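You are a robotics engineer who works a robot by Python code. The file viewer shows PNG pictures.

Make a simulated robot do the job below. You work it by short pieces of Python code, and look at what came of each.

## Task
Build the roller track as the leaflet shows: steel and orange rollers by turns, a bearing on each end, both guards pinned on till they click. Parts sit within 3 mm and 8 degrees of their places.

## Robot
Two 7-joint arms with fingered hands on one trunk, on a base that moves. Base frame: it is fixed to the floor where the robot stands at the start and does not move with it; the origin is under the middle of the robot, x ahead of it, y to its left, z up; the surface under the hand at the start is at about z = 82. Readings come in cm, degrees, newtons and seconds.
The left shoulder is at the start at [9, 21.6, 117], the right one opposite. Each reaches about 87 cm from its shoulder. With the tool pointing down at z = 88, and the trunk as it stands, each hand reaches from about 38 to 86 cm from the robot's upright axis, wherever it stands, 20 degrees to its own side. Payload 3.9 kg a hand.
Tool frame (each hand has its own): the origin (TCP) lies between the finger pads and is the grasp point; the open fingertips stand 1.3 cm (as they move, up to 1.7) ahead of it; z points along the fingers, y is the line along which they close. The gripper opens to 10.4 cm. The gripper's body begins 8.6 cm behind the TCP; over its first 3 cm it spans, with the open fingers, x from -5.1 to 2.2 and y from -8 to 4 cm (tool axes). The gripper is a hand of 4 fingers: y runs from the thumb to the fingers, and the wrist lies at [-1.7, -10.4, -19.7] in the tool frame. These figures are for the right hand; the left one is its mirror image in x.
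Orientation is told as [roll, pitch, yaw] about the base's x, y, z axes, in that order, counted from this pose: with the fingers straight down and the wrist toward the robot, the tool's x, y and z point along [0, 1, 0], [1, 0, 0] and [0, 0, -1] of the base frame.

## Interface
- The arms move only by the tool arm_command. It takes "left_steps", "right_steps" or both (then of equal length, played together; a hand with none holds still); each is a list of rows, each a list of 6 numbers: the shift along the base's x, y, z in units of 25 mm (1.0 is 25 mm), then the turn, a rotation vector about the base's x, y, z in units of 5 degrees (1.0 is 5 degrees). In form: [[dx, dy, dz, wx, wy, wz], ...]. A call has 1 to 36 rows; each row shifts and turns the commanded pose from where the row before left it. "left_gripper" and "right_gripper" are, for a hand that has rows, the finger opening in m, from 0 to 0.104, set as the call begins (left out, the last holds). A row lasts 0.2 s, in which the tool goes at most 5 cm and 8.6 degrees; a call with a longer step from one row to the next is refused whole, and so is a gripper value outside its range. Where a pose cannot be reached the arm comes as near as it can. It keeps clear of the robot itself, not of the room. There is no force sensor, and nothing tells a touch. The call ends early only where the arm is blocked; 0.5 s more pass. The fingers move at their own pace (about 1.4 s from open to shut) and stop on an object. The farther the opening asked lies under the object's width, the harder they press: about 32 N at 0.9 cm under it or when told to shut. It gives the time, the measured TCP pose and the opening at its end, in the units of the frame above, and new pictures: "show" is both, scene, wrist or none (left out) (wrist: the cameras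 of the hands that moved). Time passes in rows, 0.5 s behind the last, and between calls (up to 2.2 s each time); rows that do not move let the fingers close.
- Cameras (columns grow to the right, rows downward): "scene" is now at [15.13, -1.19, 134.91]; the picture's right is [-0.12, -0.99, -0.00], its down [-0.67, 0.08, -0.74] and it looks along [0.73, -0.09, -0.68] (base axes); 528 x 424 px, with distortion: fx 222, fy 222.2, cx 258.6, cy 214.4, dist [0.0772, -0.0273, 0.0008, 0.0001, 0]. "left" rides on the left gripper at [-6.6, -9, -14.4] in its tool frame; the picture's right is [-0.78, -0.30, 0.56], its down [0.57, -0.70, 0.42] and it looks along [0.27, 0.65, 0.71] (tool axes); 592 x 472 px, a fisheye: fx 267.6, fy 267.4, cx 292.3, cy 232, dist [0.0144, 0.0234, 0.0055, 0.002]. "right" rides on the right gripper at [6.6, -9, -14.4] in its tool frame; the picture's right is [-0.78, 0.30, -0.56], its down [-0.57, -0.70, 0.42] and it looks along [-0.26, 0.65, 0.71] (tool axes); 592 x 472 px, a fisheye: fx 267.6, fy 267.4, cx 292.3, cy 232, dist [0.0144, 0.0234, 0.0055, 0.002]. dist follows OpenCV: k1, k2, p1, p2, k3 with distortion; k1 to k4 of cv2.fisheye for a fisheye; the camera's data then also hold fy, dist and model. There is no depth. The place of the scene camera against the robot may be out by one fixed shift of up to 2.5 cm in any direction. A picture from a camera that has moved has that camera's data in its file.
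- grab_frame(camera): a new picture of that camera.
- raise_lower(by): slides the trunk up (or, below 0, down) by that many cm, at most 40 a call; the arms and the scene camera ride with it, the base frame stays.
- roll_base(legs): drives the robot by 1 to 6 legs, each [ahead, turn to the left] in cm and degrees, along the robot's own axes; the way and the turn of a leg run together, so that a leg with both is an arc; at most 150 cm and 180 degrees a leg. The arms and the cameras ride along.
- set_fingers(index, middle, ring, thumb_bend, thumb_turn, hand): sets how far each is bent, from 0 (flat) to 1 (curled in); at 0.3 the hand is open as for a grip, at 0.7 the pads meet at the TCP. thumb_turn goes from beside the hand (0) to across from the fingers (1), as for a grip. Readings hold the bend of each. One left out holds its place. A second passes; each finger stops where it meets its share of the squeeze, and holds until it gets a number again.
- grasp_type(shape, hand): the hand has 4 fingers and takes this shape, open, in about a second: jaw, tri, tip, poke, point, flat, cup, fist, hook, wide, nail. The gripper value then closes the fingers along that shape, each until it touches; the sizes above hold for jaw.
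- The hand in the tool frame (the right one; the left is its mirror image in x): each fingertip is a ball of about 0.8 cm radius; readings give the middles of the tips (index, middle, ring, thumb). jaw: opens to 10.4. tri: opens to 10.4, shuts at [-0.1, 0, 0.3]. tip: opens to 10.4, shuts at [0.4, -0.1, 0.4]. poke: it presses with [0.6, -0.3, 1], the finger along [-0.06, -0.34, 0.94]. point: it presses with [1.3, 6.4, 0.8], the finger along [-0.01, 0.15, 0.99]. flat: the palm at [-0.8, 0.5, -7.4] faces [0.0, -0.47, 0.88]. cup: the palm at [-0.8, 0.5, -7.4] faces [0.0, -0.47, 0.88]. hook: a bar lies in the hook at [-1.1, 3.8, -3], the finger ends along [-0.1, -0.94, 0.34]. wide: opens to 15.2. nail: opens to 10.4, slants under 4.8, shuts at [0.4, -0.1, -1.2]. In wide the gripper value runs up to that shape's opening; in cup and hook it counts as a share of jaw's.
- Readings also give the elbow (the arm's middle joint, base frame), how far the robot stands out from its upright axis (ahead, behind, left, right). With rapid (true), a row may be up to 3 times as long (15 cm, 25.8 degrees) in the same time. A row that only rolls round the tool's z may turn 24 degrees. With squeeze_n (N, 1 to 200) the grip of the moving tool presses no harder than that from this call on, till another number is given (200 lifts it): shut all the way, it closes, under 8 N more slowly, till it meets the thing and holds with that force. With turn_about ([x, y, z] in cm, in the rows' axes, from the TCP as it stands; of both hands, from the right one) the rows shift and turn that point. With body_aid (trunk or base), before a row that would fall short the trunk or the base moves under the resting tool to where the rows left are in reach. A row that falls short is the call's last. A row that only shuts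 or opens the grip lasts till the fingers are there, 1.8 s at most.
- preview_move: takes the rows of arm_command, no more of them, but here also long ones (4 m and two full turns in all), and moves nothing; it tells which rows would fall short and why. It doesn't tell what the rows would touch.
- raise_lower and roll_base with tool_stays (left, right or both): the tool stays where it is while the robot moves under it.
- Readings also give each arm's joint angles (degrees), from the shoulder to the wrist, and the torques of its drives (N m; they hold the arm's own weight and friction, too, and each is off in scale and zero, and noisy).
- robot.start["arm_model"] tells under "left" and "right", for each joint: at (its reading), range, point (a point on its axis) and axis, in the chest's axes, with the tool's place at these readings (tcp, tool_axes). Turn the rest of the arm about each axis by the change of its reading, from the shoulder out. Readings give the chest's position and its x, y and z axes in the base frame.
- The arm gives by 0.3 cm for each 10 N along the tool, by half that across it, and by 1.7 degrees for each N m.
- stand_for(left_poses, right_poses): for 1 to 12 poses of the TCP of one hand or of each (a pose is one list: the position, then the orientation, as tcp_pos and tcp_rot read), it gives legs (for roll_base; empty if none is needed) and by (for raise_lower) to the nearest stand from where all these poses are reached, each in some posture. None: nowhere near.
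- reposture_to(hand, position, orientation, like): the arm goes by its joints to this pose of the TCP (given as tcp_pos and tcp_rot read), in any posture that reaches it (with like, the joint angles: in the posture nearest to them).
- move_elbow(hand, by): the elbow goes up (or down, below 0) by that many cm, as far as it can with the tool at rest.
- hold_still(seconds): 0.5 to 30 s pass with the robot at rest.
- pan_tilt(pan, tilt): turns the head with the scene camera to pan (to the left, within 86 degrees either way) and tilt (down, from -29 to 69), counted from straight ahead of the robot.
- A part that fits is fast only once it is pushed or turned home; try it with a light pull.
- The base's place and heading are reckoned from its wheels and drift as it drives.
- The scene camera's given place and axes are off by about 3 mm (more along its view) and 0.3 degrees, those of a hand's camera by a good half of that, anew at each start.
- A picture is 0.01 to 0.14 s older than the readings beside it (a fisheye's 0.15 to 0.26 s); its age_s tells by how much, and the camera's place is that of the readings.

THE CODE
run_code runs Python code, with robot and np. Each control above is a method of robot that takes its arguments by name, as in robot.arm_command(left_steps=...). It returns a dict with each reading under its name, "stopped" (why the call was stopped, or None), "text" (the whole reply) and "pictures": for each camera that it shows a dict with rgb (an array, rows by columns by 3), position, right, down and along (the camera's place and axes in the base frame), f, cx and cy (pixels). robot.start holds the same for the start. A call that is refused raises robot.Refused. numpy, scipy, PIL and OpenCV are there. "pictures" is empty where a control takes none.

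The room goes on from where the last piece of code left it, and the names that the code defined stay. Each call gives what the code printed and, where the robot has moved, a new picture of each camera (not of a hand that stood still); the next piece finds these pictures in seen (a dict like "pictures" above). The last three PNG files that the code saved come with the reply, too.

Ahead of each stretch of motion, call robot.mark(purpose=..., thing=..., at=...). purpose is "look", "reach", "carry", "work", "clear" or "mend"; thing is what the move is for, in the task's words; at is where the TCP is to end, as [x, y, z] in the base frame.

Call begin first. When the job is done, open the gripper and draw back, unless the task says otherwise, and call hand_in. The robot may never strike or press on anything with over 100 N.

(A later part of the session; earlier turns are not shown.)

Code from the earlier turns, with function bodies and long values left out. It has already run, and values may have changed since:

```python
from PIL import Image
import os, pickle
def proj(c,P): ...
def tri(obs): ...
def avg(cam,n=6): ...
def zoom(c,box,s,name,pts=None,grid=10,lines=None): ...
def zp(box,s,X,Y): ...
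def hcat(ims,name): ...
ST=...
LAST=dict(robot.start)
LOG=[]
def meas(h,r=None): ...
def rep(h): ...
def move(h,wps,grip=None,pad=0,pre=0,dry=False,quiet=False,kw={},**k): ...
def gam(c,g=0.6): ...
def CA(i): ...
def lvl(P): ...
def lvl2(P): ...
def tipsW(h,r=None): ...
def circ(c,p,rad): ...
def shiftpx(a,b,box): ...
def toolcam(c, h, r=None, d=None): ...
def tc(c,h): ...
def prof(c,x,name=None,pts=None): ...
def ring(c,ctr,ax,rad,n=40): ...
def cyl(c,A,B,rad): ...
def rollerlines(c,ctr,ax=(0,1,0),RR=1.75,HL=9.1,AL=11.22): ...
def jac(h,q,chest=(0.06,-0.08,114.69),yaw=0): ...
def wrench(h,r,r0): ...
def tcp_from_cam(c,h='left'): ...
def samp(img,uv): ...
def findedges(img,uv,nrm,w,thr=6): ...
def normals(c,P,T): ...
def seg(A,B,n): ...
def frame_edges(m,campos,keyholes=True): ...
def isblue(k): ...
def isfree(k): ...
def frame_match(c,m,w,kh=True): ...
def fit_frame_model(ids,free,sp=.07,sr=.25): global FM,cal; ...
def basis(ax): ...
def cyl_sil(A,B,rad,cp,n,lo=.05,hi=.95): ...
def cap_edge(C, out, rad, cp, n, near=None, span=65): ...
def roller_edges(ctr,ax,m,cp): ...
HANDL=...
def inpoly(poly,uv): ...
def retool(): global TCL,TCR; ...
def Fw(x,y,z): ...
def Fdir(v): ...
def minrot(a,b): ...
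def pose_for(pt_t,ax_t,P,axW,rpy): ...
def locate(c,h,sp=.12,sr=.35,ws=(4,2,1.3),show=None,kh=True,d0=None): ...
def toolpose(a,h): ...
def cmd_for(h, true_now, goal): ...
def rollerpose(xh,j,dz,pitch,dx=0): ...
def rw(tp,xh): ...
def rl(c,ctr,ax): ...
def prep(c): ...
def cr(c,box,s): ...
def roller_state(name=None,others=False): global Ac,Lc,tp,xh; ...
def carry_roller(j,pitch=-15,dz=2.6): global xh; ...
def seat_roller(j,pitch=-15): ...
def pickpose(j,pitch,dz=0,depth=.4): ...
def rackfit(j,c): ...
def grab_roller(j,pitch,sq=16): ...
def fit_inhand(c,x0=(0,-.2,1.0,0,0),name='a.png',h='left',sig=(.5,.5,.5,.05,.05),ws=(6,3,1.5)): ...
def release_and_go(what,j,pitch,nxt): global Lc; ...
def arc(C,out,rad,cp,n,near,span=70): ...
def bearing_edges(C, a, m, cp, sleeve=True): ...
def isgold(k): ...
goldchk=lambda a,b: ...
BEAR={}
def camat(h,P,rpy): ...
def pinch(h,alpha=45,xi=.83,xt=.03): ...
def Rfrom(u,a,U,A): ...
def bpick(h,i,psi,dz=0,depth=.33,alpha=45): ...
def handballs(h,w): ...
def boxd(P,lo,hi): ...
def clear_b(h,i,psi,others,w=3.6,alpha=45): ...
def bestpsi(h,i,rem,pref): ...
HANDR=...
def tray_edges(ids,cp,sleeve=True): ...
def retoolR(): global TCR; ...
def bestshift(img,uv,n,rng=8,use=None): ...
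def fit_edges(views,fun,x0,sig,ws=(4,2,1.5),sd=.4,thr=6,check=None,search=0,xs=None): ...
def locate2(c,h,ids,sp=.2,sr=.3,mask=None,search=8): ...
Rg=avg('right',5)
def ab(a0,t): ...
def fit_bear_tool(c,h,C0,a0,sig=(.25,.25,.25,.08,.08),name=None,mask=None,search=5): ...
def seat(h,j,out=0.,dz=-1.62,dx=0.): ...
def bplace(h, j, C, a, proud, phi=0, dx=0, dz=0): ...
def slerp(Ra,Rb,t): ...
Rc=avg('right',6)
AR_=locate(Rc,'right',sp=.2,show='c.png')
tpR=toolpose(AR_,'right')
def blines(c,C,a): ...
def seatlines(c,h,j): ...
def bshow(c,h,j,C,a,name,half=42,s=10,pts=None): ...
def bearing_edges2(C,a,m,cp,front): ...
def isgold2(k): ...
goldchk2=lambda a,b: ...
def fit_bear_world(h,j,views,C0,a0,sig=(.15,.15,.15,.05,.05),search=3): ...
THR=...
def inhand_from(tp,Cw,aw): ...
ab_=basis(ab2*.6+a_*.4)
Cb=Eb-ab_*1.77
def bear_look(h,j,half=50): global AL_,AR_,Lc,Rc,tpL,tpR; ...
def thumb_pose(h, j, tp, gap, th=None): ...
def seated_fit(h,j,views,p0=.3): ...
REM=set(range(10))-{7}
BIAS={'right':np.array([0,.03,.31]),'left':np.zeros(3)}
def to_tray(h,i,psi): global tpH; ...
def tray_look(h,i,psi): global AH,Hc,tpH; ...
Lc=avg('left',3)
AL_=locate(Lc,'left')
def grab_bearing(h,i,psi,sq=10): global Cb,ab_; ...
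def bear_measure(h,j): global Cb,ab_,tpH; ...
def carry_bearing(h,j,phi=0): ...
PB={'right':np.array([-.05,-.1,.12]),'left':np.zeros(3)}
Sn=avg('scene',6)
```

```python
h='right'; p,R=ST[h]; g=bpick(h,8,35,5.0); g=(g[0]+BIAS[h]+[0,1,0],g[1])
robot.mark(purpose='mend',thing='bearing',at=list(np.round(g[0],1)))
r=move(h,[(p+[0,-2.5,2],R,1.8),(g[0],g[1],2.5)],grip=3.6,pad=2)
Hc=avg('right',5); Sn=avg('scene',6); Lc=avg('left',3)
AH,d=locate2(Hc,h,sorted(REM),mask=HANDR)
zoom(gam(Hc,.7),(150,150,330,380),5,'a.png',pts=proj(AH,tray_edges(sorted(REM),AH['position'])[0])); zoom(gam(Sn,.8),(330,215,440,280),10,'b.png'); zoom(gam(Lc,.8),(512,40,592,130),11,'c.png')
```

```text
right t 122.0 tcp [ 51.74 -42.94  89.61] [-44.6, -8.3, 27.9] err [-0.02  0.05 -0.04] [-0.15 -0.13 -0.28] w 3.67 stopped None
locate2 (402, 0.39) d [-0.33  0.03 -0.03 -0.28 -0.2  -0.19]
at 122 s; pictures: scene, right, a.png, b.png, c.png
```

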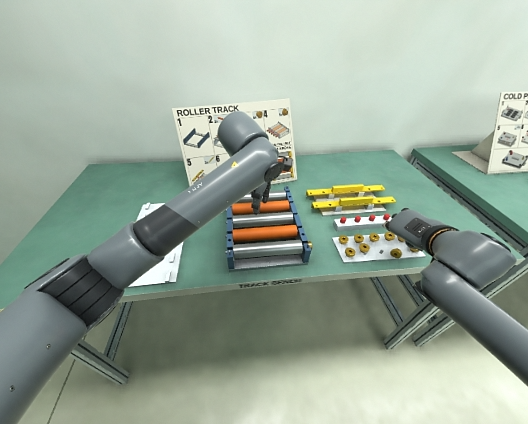

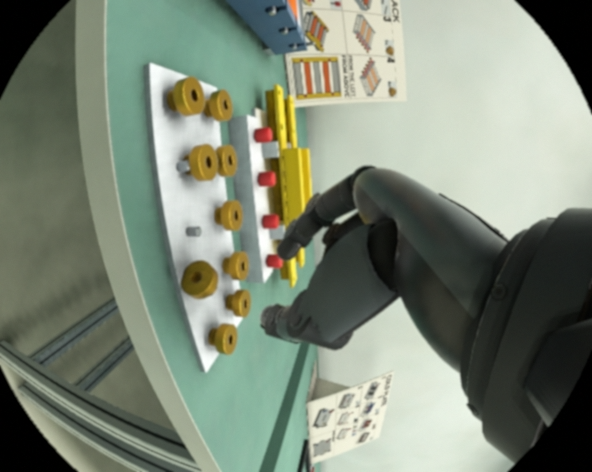

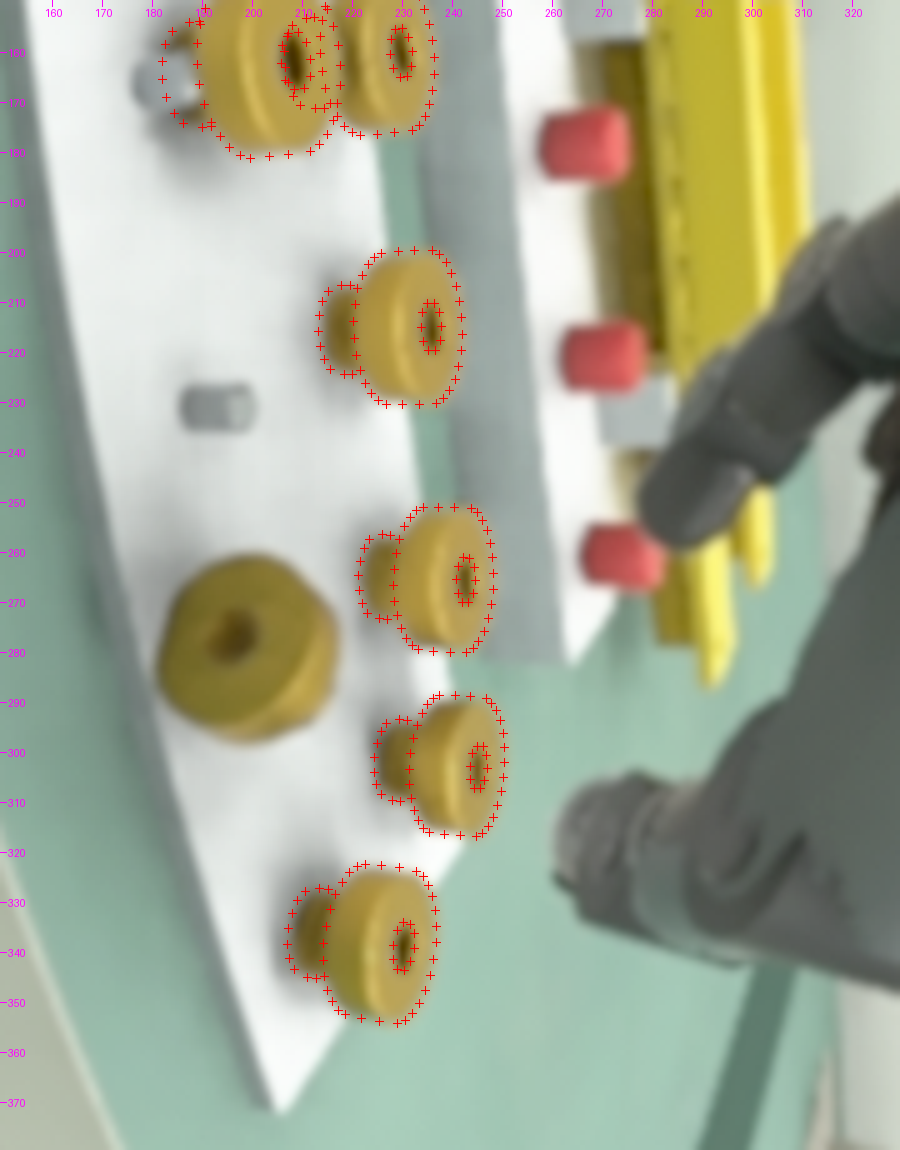

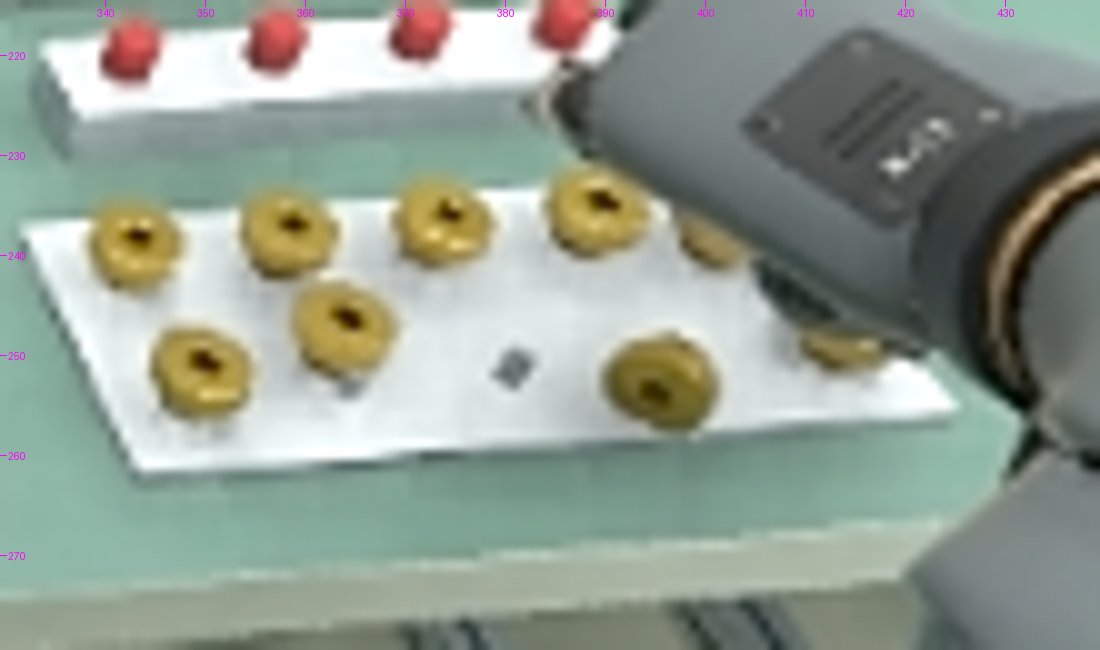

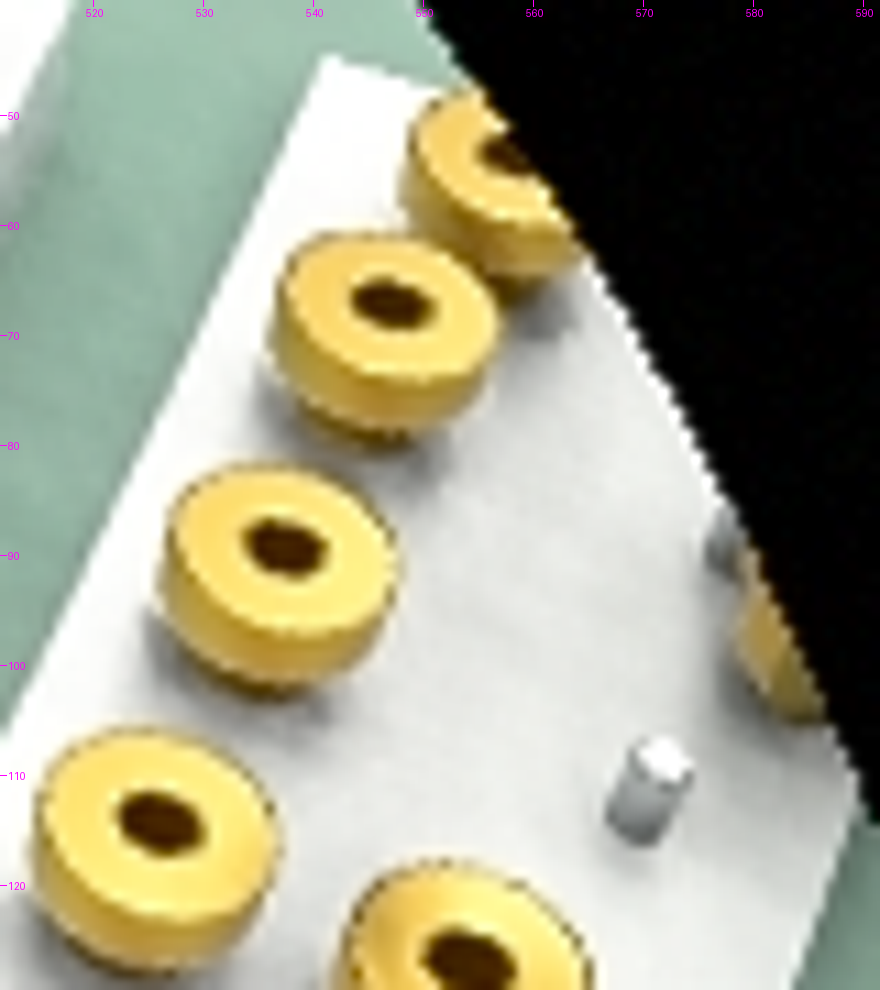

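```python
AS_=locate(Sn,'scene',sp=.2,sr=.15,ws=(2,1.3)); AL_=locate(Lc,'left')
C0,e=tri([(AH,zp((150,150),5,237,638)),(AS_,zp((330,215),10,653,393))]); print(C0,e)
def sph(az,el): az,el=np.radians([az,el]); return np.array([np.cos(el)*np.cos(az),np.cos(el)*np.sin(az),np.sin(el)])
def f(x,cp):
    C=x[:3];a=sph(*x[3:]);B=C+a*.8
    L=[arc(C,-a,1.3,cp,14,False,85),arc(B,a,1.3,cp,14,True,80),arc(C,-a,.42,cp,5,False,70),arc(C,-a,.42,cp,5,True,70),arc(C,-a,1.3,cp,8,True,50)]
    return np.vstack([l[0] for l in L]),np.vstack([l[1] for l in L])
out=[]
for az in(-60,-30,0,30):
  for el in(-15,-30,-50):
    x,sg,q,M=fit_edges([(AH,None),(AS_,None)],f,np.r_[C0,az,el],[.4,.4,.4,40,40],ws=(3,2,1.5,1.3),sd=.5,thr=3,check=goldchk2,search=3)
    sc=sum(np.exp(-.5*((((proj(c,f(x,c['position'])[0][ok])-e[ok])*n[ok]).sum(1))/.4)**2).sum() for c,(e,n,ok) in zip((AH,AS_),M)); out.append((round(sc,1),np.round(x,2).tolist(),q))
out.sort(reverse=True); [print(o) for o in out[:4]]
x=np.array(out[0][1]); Cd,ad=x[:3],sph(*x[3:])
zoom(gam(Hc,.6),(170,250,230,310),14,'a.png',lines=blines(AH,Cd,ad)); zoom(gam(Sn,.6),(380,238,410,268),25,'b.png',lines=blines(AS_,Cd,ad)); zoom(gam(Lc,.6),(562,75,592,115),20,'c.png',lines=blines(AL_,Cd,ad))
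```

```text
locate scene n 136 med 0.14 d [ 0.02  0.07  0.19 -0.01 -0.07  0.04]
locate left n 136 med 0.13 d [-0.08 -0.03  0.01 -0.07 -0.11  0.02]
[ 50.17949232 -42.09985087  83.40824966] [array([-0.7, -0.6]), array([ 0.2, -0.1])]
(np.float64(60.6), [50.23, -42.17, 83.34, -48.51, 1.14], (83, 0.2))
(np.float64(55.2), [50.26, -42.36, 83.53, -32.47, -28.0], (85, 0.28))
(np.float64(51.9), [50.26, -42.35, 83.53, -31.18, -27.0], (86, 0.32))
(np.float64(51.5), [50.23, -42.34, 83.57, -24.07, -31.68], (86, 0.35))
at 122 s; pictures: a.png, b.png, c.png
```

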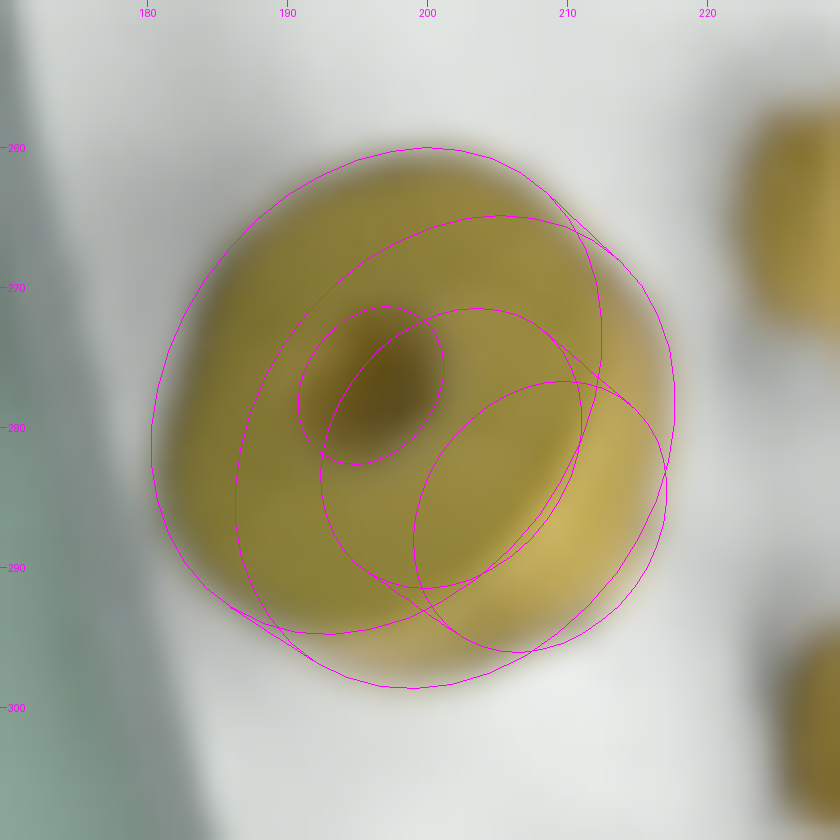

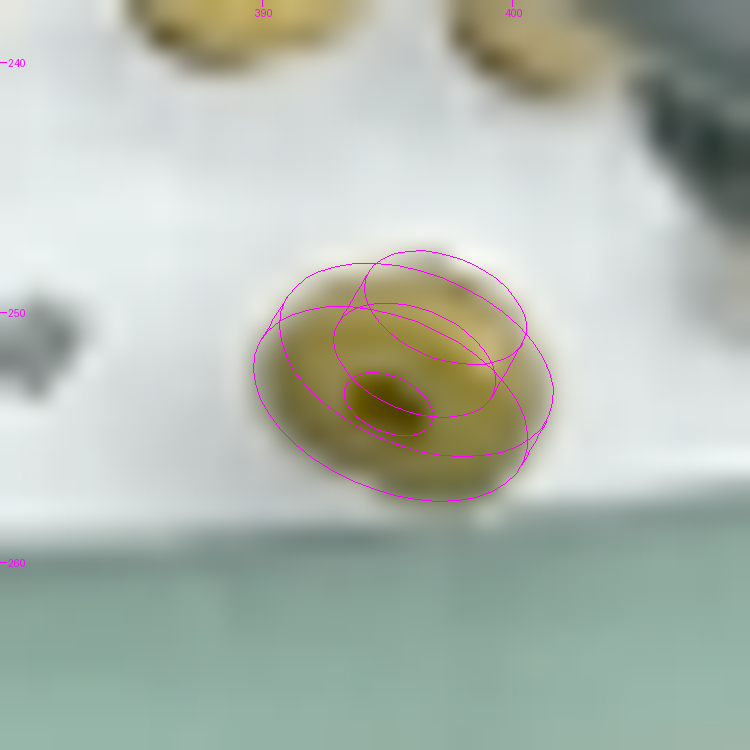

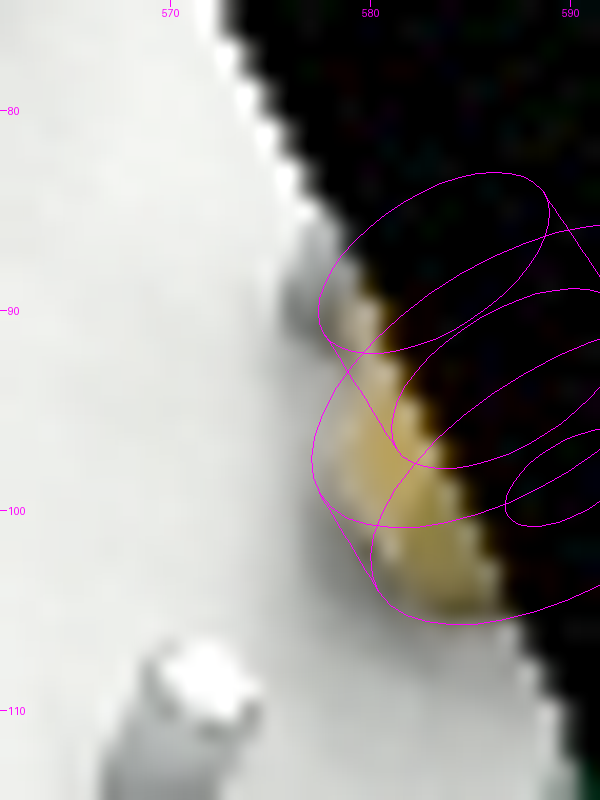

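```python
BD=(Cd.copy(),ad.copy())
A=AR_   # right camera at the failed placing, sees the left hand in profile
Lr=LOG[-2]; tl=tipsW('left',Lr)
zoom(gam(Rc,.55),(0,110,150,240),8,'a.png',lines=[circ(A,p,.75) for p in tl[[0,1,3]]],pts=proj(A,tl[[0,1,3]]))
zoom(gam(Hc,.55),(245,215,335,350),8,'b.png',lines=[circ(tc(Hc,'right'),np.array(p),.75) for p in np.array(LAST['right_fingertips'])[[0,3]]])
zoom(gam(Rg,.55),(245,215,335,350),8,'c.png',lines=[circ(tc(Rg,'right'),np.array(p),.75) for p in ([0.86,1.51,0.39],[-0.09,-1.92,0.25])])
print(np.round(tl,2),A['position'])
```

```text
[[ 64.38  -7.78  93.95]
 [ 65.05  -5.91  94.  ]
 [ 63.22  -3.22 100.29]
 [ 58.98  -4.84  95.08]] [ 50.97670914 -25.51878264 102.13445138]
at 122 s; pictures: a.png, b.png, c.png
```

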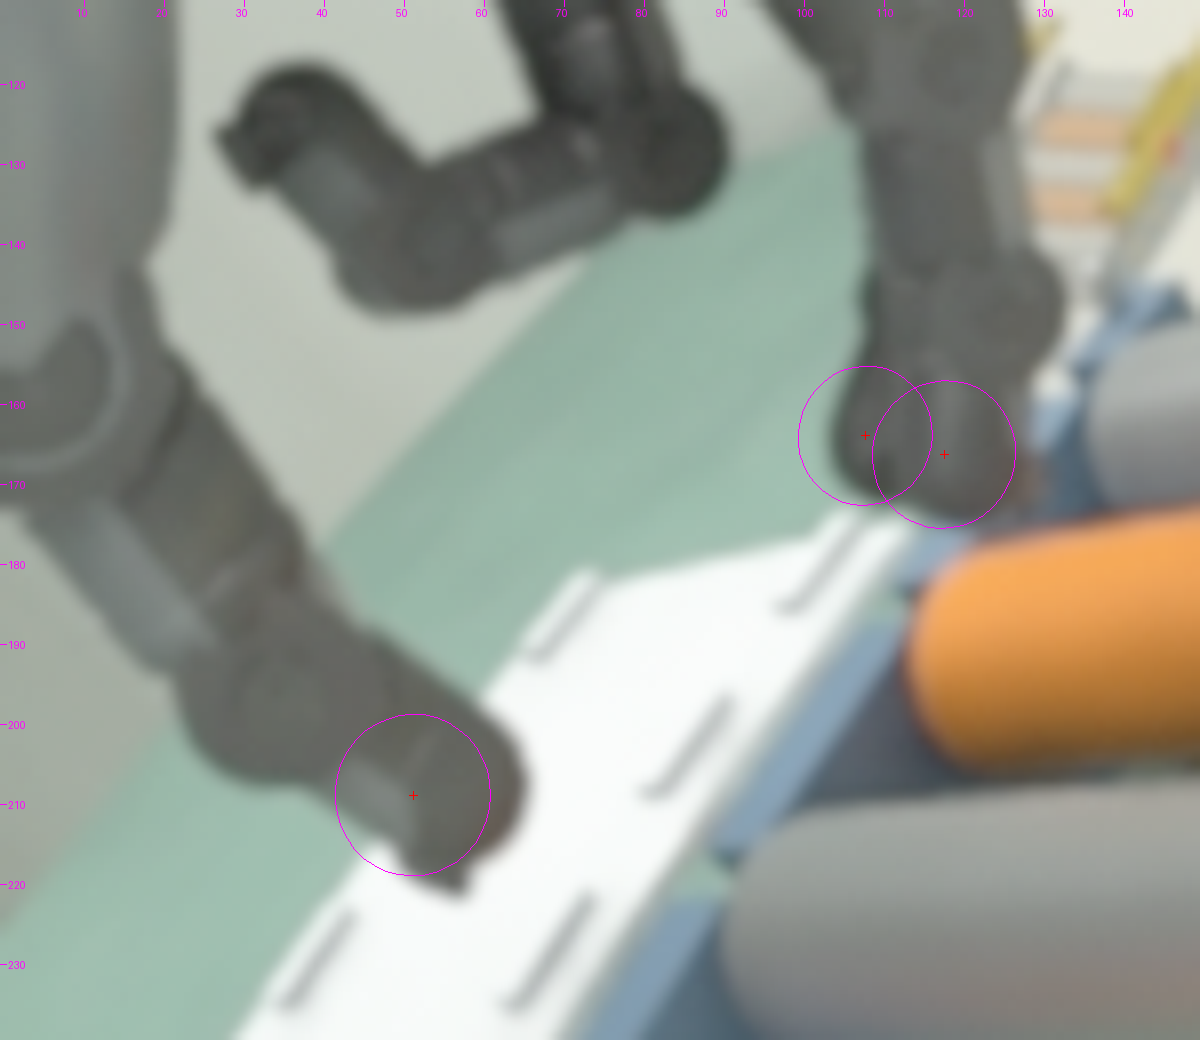

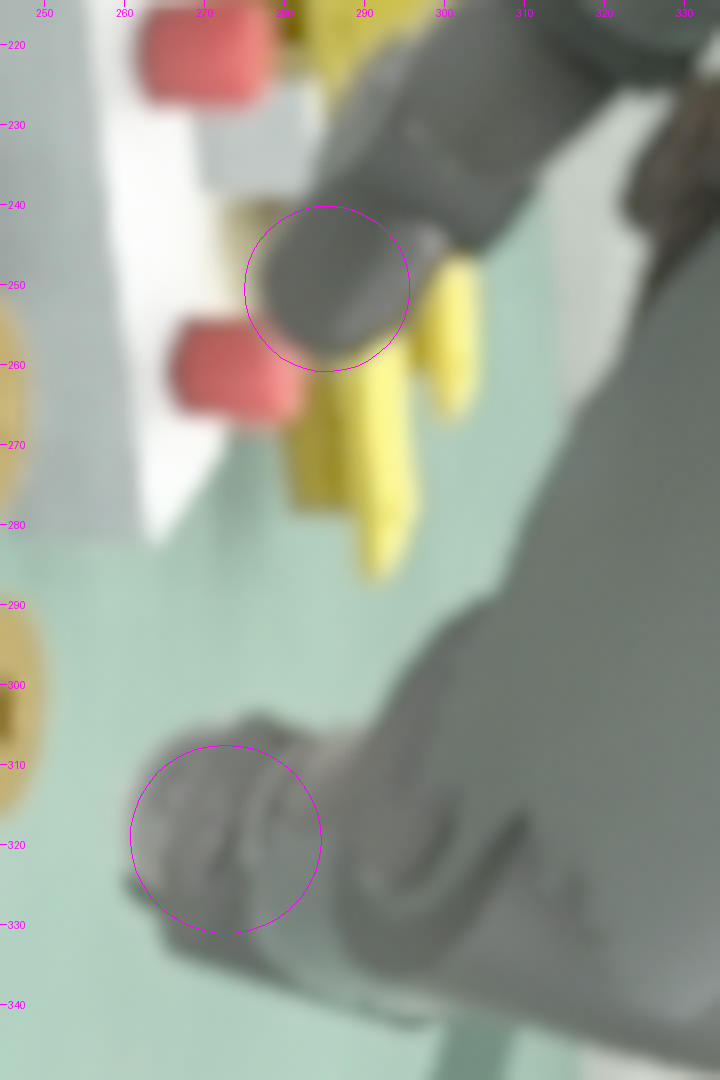

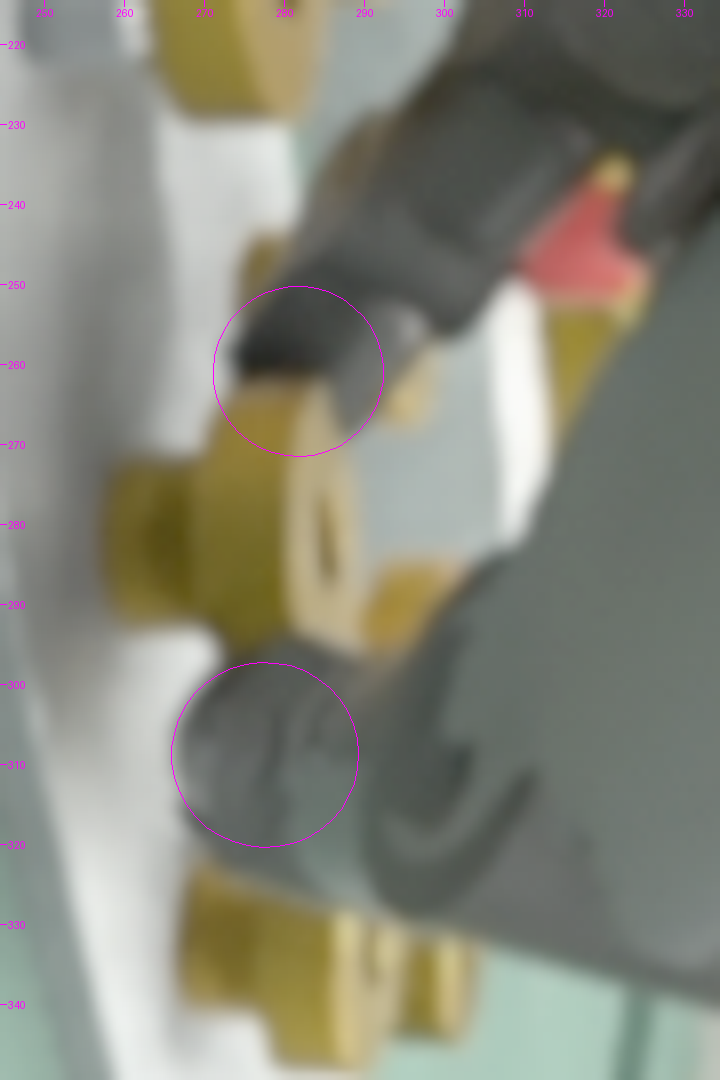

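```python
def pinch(h,alpha=45):
    s=1 if h=='right' else -1
    u=basis([s*.92,3.9,.12]); z=basis(np.array([0,0,1.])-u*u[2]); x=np.cross(u,z)*s
    return np.array([s*.41,0,.34]),u,np.cos(np.radians(alpha))*z+np.sin(np.radians(alpha))*x
SIDE=-.15; DEPTH=.36
def grip_pt(h):
    c,u,a=pinch(h); s=1 if h=='right' else -1
    return c-DEPTH*a+SIDE*s*np.cross(u,a)
def bpick(h,i,psi,dz=0,depth=None,alpha=45):
    c,u,a=pinch(h,alpha); R=Rfrom(u,a,[np.cos(np.radians(psi)),np.sin(np.radians(psi)),0],[0,0,-1])
    return BEAR[i]+[0,0,dz]-R@grip_pt(h),R
def clear_l(h,i,psi):
    p,R=bpick(h,i,psi); P,r=handballs(h,3.6); P=p+P@R.T
    return min(clear_b(h,i,psi,REM2),(np.linalg.norm(P-[50.45,-42.45,83.6],axis=1)-r-1.6).min())
for order in((9,4,3,2),(4,3,9,2),(3,4,9,2),(4,9,3,2)):
    REM2=set(REM); o=[]
    for i in order:
        b=max([(clear_l('right',i,p),p) for p in range(-10,66,5)],key=lambda t:min(t[0],.9)-.002*abs(t[1]-15)); o.append((i,b[1],round(float(b[0]),2))); REM2.discard(i)
    print(o)
```

```text
[(9, 60, 0.86), (4, 15, 0.89), (3, 45, 0.47), (2, 15, 0.94)]
[(4, -10, 0.05), (3, 45, 0.47), (9, 15, 3.0), (2, 15, 0.94)]
[(3, -10, 0.2), (4, -10, 0.05), (9, 15, 3.0), (2, 15, 0.94)]
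[(4, -10, 0.05), (9, 10, 1.0), (3, 45, 0.47), (2, 15, 0.94)]
at 122 s; pictures: none, as the robot has not moved
```

```python
HB={'right':[np.array([0,0,-.31])]*3,'left':[np.zeros(3)]}
def tray_look(h,i,psi):
    global tpH,Hc,AH
    Hc=avg(h,4); AH,d=locate2(Hc,h,sorted(REM),mask=HANDR if h=='right' else HANDL); tpH=toolpose(AH,h)
    HB[h].append(tpH[0]-(meas(h)[0]+tcp_from_cam(Hc,h)[0])/2)
    print('true-cmd',np.round(tpH[0]-ST[h][0],2),'true-read',np.round(HB[h][-1],2),LAST[h+'_fingertips'][0],LAST[h+'_fingertips'][3])
def down_bearing(h,i,psi):
    global Cb,ab_,Cpre
    c_,u_,a_=pinch(h); goal=bpick(h,i,psi); s=1 if h=='right' else -1
    g=cmd_for(h,tpH,goal); g=(.35*g[0]+.65*(goal[0]-np.mean(HB[h][-3:],0)),slerp(g[1],goal[1],.5))
    r=move(h,[(g[0]+[0,0,2.2],g[1]),g],v=1.2,pad=2)
    for it in range(2):
        Cpre=avg(h,5); A,d=locate2(Cpre,h,sorted(REM),mask=HANDR if h=='right' else HANDL); t=toolpose(A,h)
        Ct,at=inhand_from(t,BEAR[i],np.array([0,0,-1.]))
        Cg,ag=fit_bear_tool(Cpre,h,Ct,at,sig=(.07,.07,.07,.005,.005),name=None,mask=HANDR if h=='right' else HANDL,search=3)
        off=Cg-c_; e=np.array([off@u_,s*off@np.cross(u_,a_),-off@a_]); print('offset u, side, depth',np.round(e,2))
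        if it or (abs(e[1]-SIDE)<.14 and abs(e[2]-DEPTH)<.14 and abs(e[0])<.25): break
        corr=t[1]@(Cg-grip_pt(h)); print('correcting',np.round(corr,2)); p,R=ST[h]; move(h,[(p+corr,R)],v=.5,pad=1)
    Cb,ab_=Cg.copy(),at.copy()
def close_bearing(h,sq=6):
    global Cpost
    r=move(h,[],grip=0,pad=1,kw=dict(squeeze_n=sq)); ft=np.array(r[h+'_fingertips']); print(ft[0],ft[3],'gap',round(np.linalg.norm(ft[0]-ft[3]),2))
    Cpost=avg(h,5); C2,a2=fit_bear_tool(Cpost,h,Cb,ab_,sig=(.1,.1,.1,.1,.1),mask=THR if h=='right' else THL,search=3)
    T=tc(Cpost,h); cx,cy=proj(T,Cb+ab_*.6)[0].astype(int)
    for c,n in((Cpre,'a.png'),(Cpost,'b.png')): zoom(gam(c,.7),(cx-40,cy-45,cx+40,cy+45),9,n,lines=blines(T,Cb,ab_))
    hcat([Image.open('a.png'),Image.open('b.png')],'a.png'); os.remove('b.png')
    return np.linalg.norm(ft[0]-ft[3])
h='right'; g=bpick(h,9,60,3.5); g=(g[0]+BIAS[h],g[1])
robot.mark(purpose='reach',thing='bearing',at=list(np.round(bpick(h,9,60)[0],1)))
move(h,[g],v=2.2,pad=2); tray_look(h,9,60)
down_bearing(h,9,60); close_bearing(h)
```

```text
right t 123.9 tcp [ 51.7  -48.45  88.02] [-44.0, -10.3, 51.5] err [ 0.12  0.12 -0.06] [-0.17  0.18 -0.2 ] w 3.68 stopped None
locate2 (388, 0.34) d [-0.38  0.   -0.04  0.24 -0.17 -0.23]
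true-cmd [ 0.01 -0.07 -0.17] true-read [-0.12 -0.14 -0.22] [0.91, 2.45, 0.39] [-0.06, -2.71, 0.31]
right t 125.3 tcp [ 51.6  -48.41  84.59] [-44.0, -10.5, 51.9] err [-0.    0.14  0.08] [-0.02 -0.02 -0.1 ] w 3.68 stopped None
locate2 (284, 0.43) d [-0.46  0.09  0.05  0.27 -0.31 -0.17]
bearing in hand [0.01 0.1  0.28] [ 0.684 -0.182  0.706] tilt [ 0.  -0.1] [0.02 0.03 0.05 0.   0.  ] (43, 0.24)
offset u, side, depth [-0.   -0.25  0.34]
right t 126.8 tcp [ 51.59 -48.42  84.58] [-43.9, -10.3, 51.9] err [-0.01  0.13  0.07] [-0.12  0.19 -0.09] w 2.07 stopped None
[0.76 1.63 0.31] [-0.01 -1.96  0.31] gap 3.67
bearing in hand [-0.02  0.12  0.26] [ 0.686 -0.179  0.706] tilt [-0.  -0.4] [0.03 0.04 0.07 0.01 0.01] (40, 0.19)
at 127 s; pictures: scene, right, a.png
```

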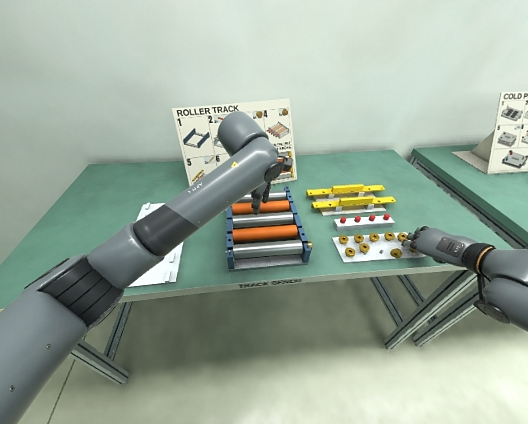

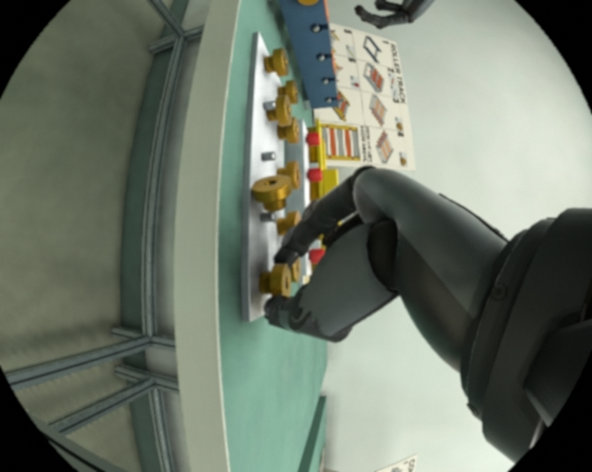

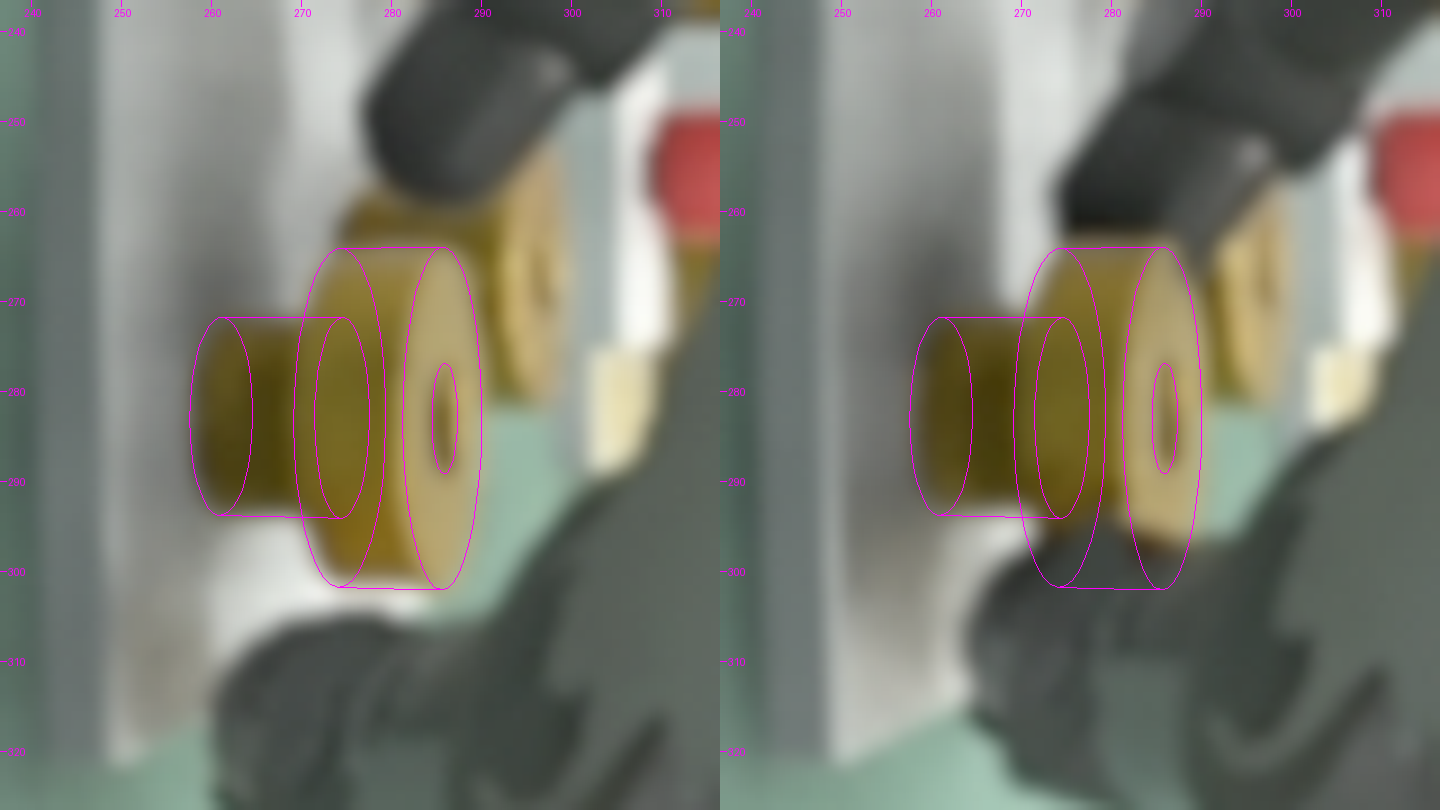

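```python
def lift_bearing(h,j,phi=0):
    global Cb,ab_
    robot.mark(purpose='carry',thing='bearing',at=list(np.round(bplace(h,j,Cb,ab_,0,phi)[0],1)))
    p,R=ST[h]; r=move(h,[(p+[0,0,1.4],R,.6),(p+[0,0,3.2],R)],v=1.2,pad=1); ft=np.array(r[h+'_fingertips']); gap=np.linalg.norm(ft[0]-ft[3]); print(ft[0],ft[3],'gap',round(gap,2))
    c=avg(h,4); C2,a2=fit_bear_tool(c,h,Cb,ab_,sig=(.1,.1,.1,.1,.1),mask=THR if h=='right' else THL,search=3)
    T=tc(c,h); cx,cy=proj(T,Cb+ab_*.6)[0].astype(int); zoom(gam(c,.7),(cx-40,cy-45,cx+40,cy+45),9,'c.png',lines=blines(T,Cb,ab_))
    return gap>3.35 and np.linalg.norm(proj(T,C2)-proj(T,Cb))<3.5
def carry_bearing(h,j,phi=0):
    s=-1 if h=='right' else 1
    g=bplace(h,j,Cb,ab_,2.5,phi); g=(g[0]+PB[h],g[1]); p,R=ST[h]
    wps=[(p+[0,0,1.8]+basis((g[0]-p)*[1,1,0])*2,slerp(R,g[1],.08)),(g[0]+[0,s*3.5,3.5],slerp(R,g[1],.88)),(g[0],g[1],1.5)]
    r=move(h,wps,pad=2,rnd=1.8); ft=np.array(r[h+'_fingertips']); print(ft[0],ft[3],'gap',round(np.linalg.norm(ft[0]-ft[3]),2))
    bear_measure(h,j)
ok=lift_bearing('right',1); print(ok)
if ok: carry_bearing('right',1)
```

```text
right t 128.5 tcp [ 51.56 -48.41  87.61] [-43.9, -10.3, 51.9] err [-0.04  0.14 -0.1 ] [-0.12  0.19 -0.09] w 2.14 stopped None
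[0.76 1.63 0.31] [ 0.03 -1.93  0.14] gap 3.64
bearing in hand [-0.05  0.19  0.3 ] [ 0.675 -0.198  0.711] tilt [0.6 0.8] [0.03 0.05 0.07 0.01 0.01] (37, 0.18)
True
right t 132.8 tcp [ 58.49 -21.41  86.87] [44.3, 8.2, -11.1] err [0.03 0.13 0.05] [-0.02  0.08 -0.15] w 2.13 stopped None
[0.76 1.63 0.31] [ 0.03 -1.93  0.14] gap 3.64
locate left n 135 med 0.13 d [-0.07 -0.03  0.01 -0.06 -0.05 -0.01]
locate right n 154 med 0.25 d [-0.07 -0.12  0.4   0.16 -0.   -0.09]
sleeve end dx,out,dz [ 0.08  1.57 -0.14] proud 2.54 axis deg x,z [-2.6 -0.5] [0.02 0.01 0.02 0.01 0.01] (79, 0.31)
in hand [-0.03  0.14  0.19] [ 0.666 -0.232  0.709] was [0.01 0.1  0.28] [ 0.684 -0.185  0.705]
at 133 s; pictures: scene, right, c.png, a.png
```

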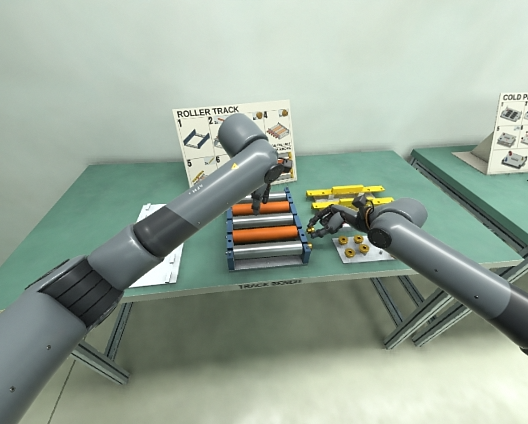

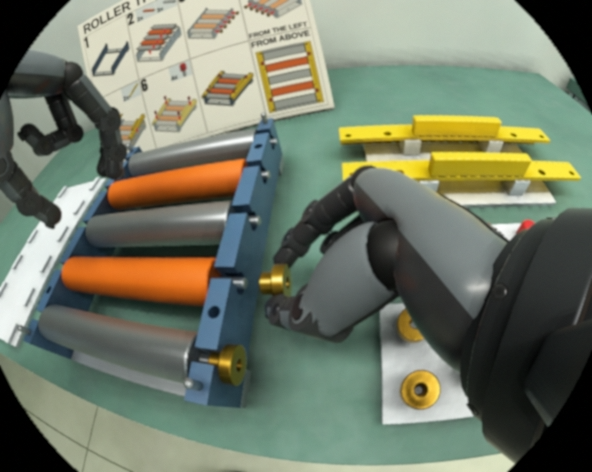

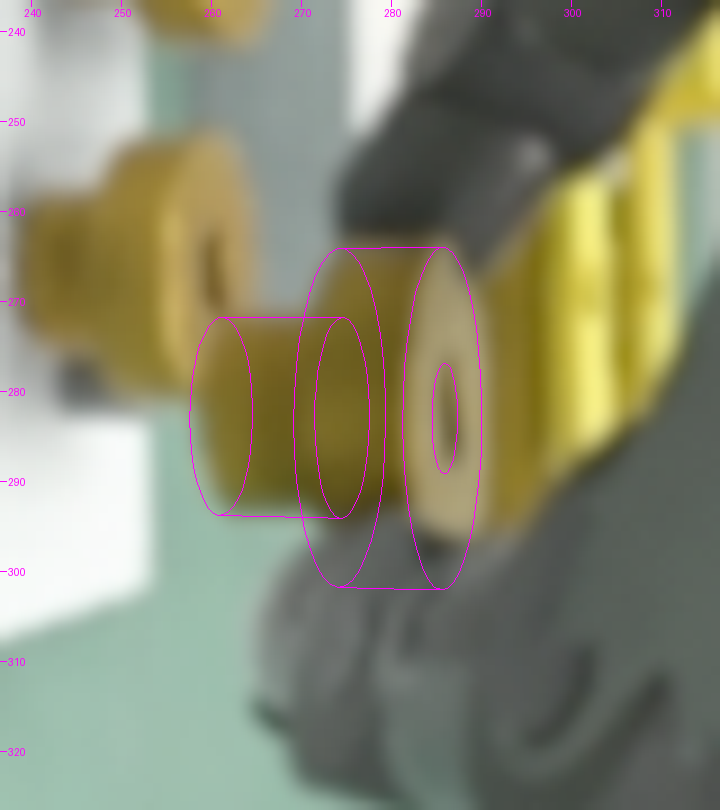

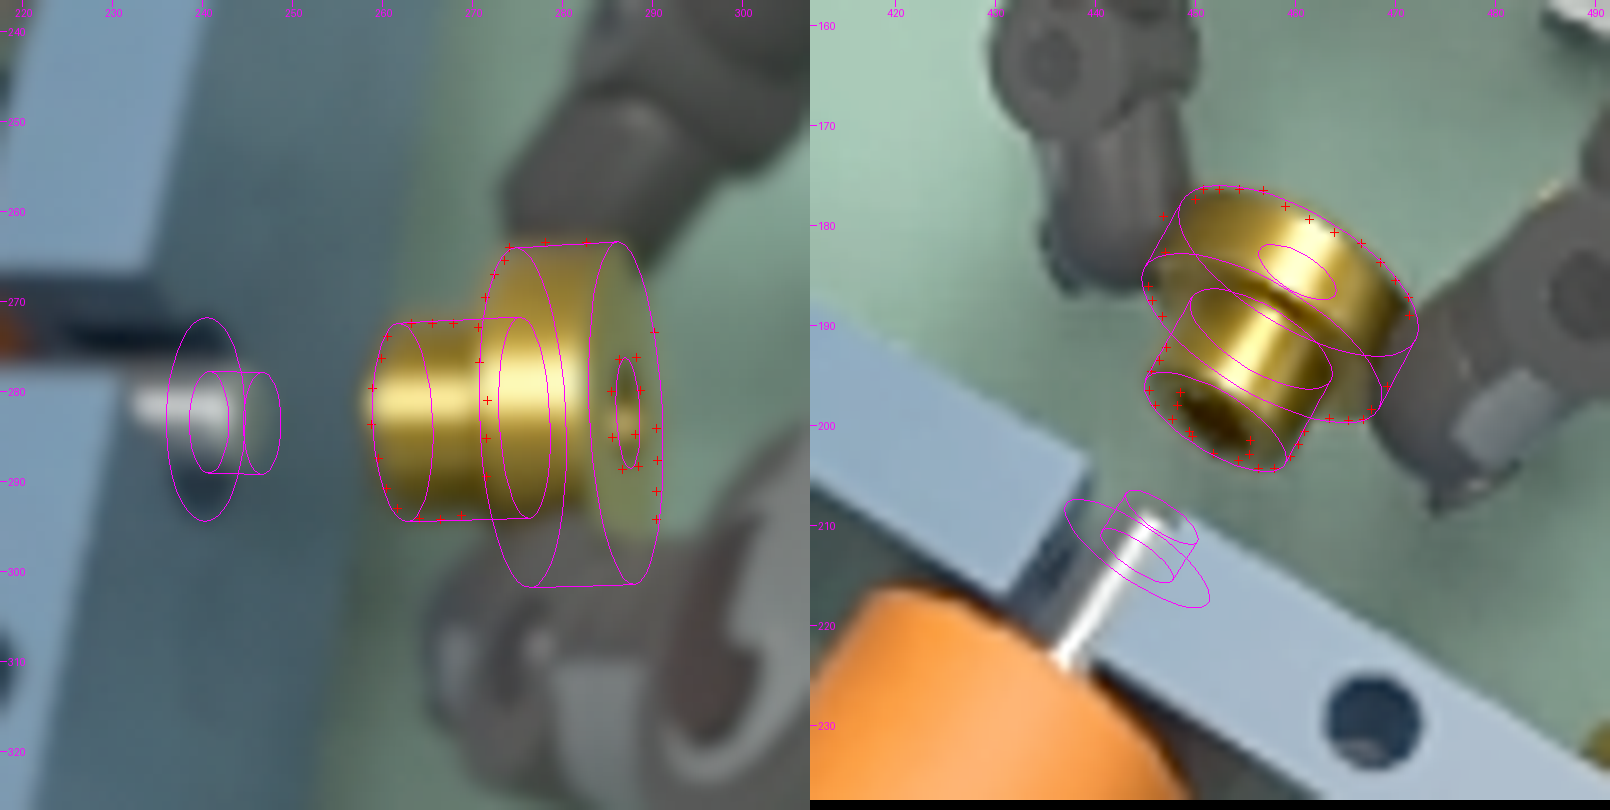

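```python
def insert_bearing(h,j,proud=.5,phi=0):
    global Cb,ab_
    robot.mark(purpose='work',thing='bearing',at=list(np.round(bplace(h,j,Cb,ab_,0,phi)[0],1)))
    g1=cmd_for(h,tpH,bplace(h,j,Cb,ab_,1.8,phi)); g2=cmd_for(h,tpH,bplace(h,j,Cb,ab_,proud,phi)); r0=dict(LAST)
    r=move(h,[g1,g2],v=.45,w=2,pad=2,rnd=.2); ft=np.array(r[h+'_fingertips']); print(ft[0],ft[3],wrench(h,r,r0)[0])
    return inserted_look(h,j)
def inserted_look(h,j):
    global tpH
    s=-1 if h=='right' else 1
    bear_look(h,j); tpH=tpR if h=='right' else tpL
    Cw,aw=tpH[0]+tpH[1]@Cb,tpH[1]@ab_; d=Cw-seat(h,j); pr=s*d[1]-.8; print('by hand: proud',round(pr,2),np.round(d,2))
    bshow(AR_,h,j,Cw,aw,'a.png',45,9); bshow(AL_,h,j,Cw,aw,'b.png',40,10); hcat([Image.open('a.png'),Image.open('b.png')],'a.png'); os.remove('b.png')
    return pr
pr=insert_bearing('right',1)
```

```text
right t 134.7 tcp [ 58.25 -19.52  86.97] [44.7, 8.2, -12.4] err [-0.09 -0.03  0.02] [0.07 0.15 0.07] w 1.98 stopped None
[0.76 1.63 0.31] [-0.08 -1.9   0.28] [-2.9 -4.4  0.6]
locate left n 130 med 0.12 d [ 0.03  0.04  0.09 -0.15 -0.1   0.01]
locate right n 165 med 0.22 d [-0.11 -0.06  0.37 -0.04  0.   -0.3 ]
by hand: proud 0.61 [-0.   -1.41  0.09]
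at 135 s; pictures: scene, right, a.png
```

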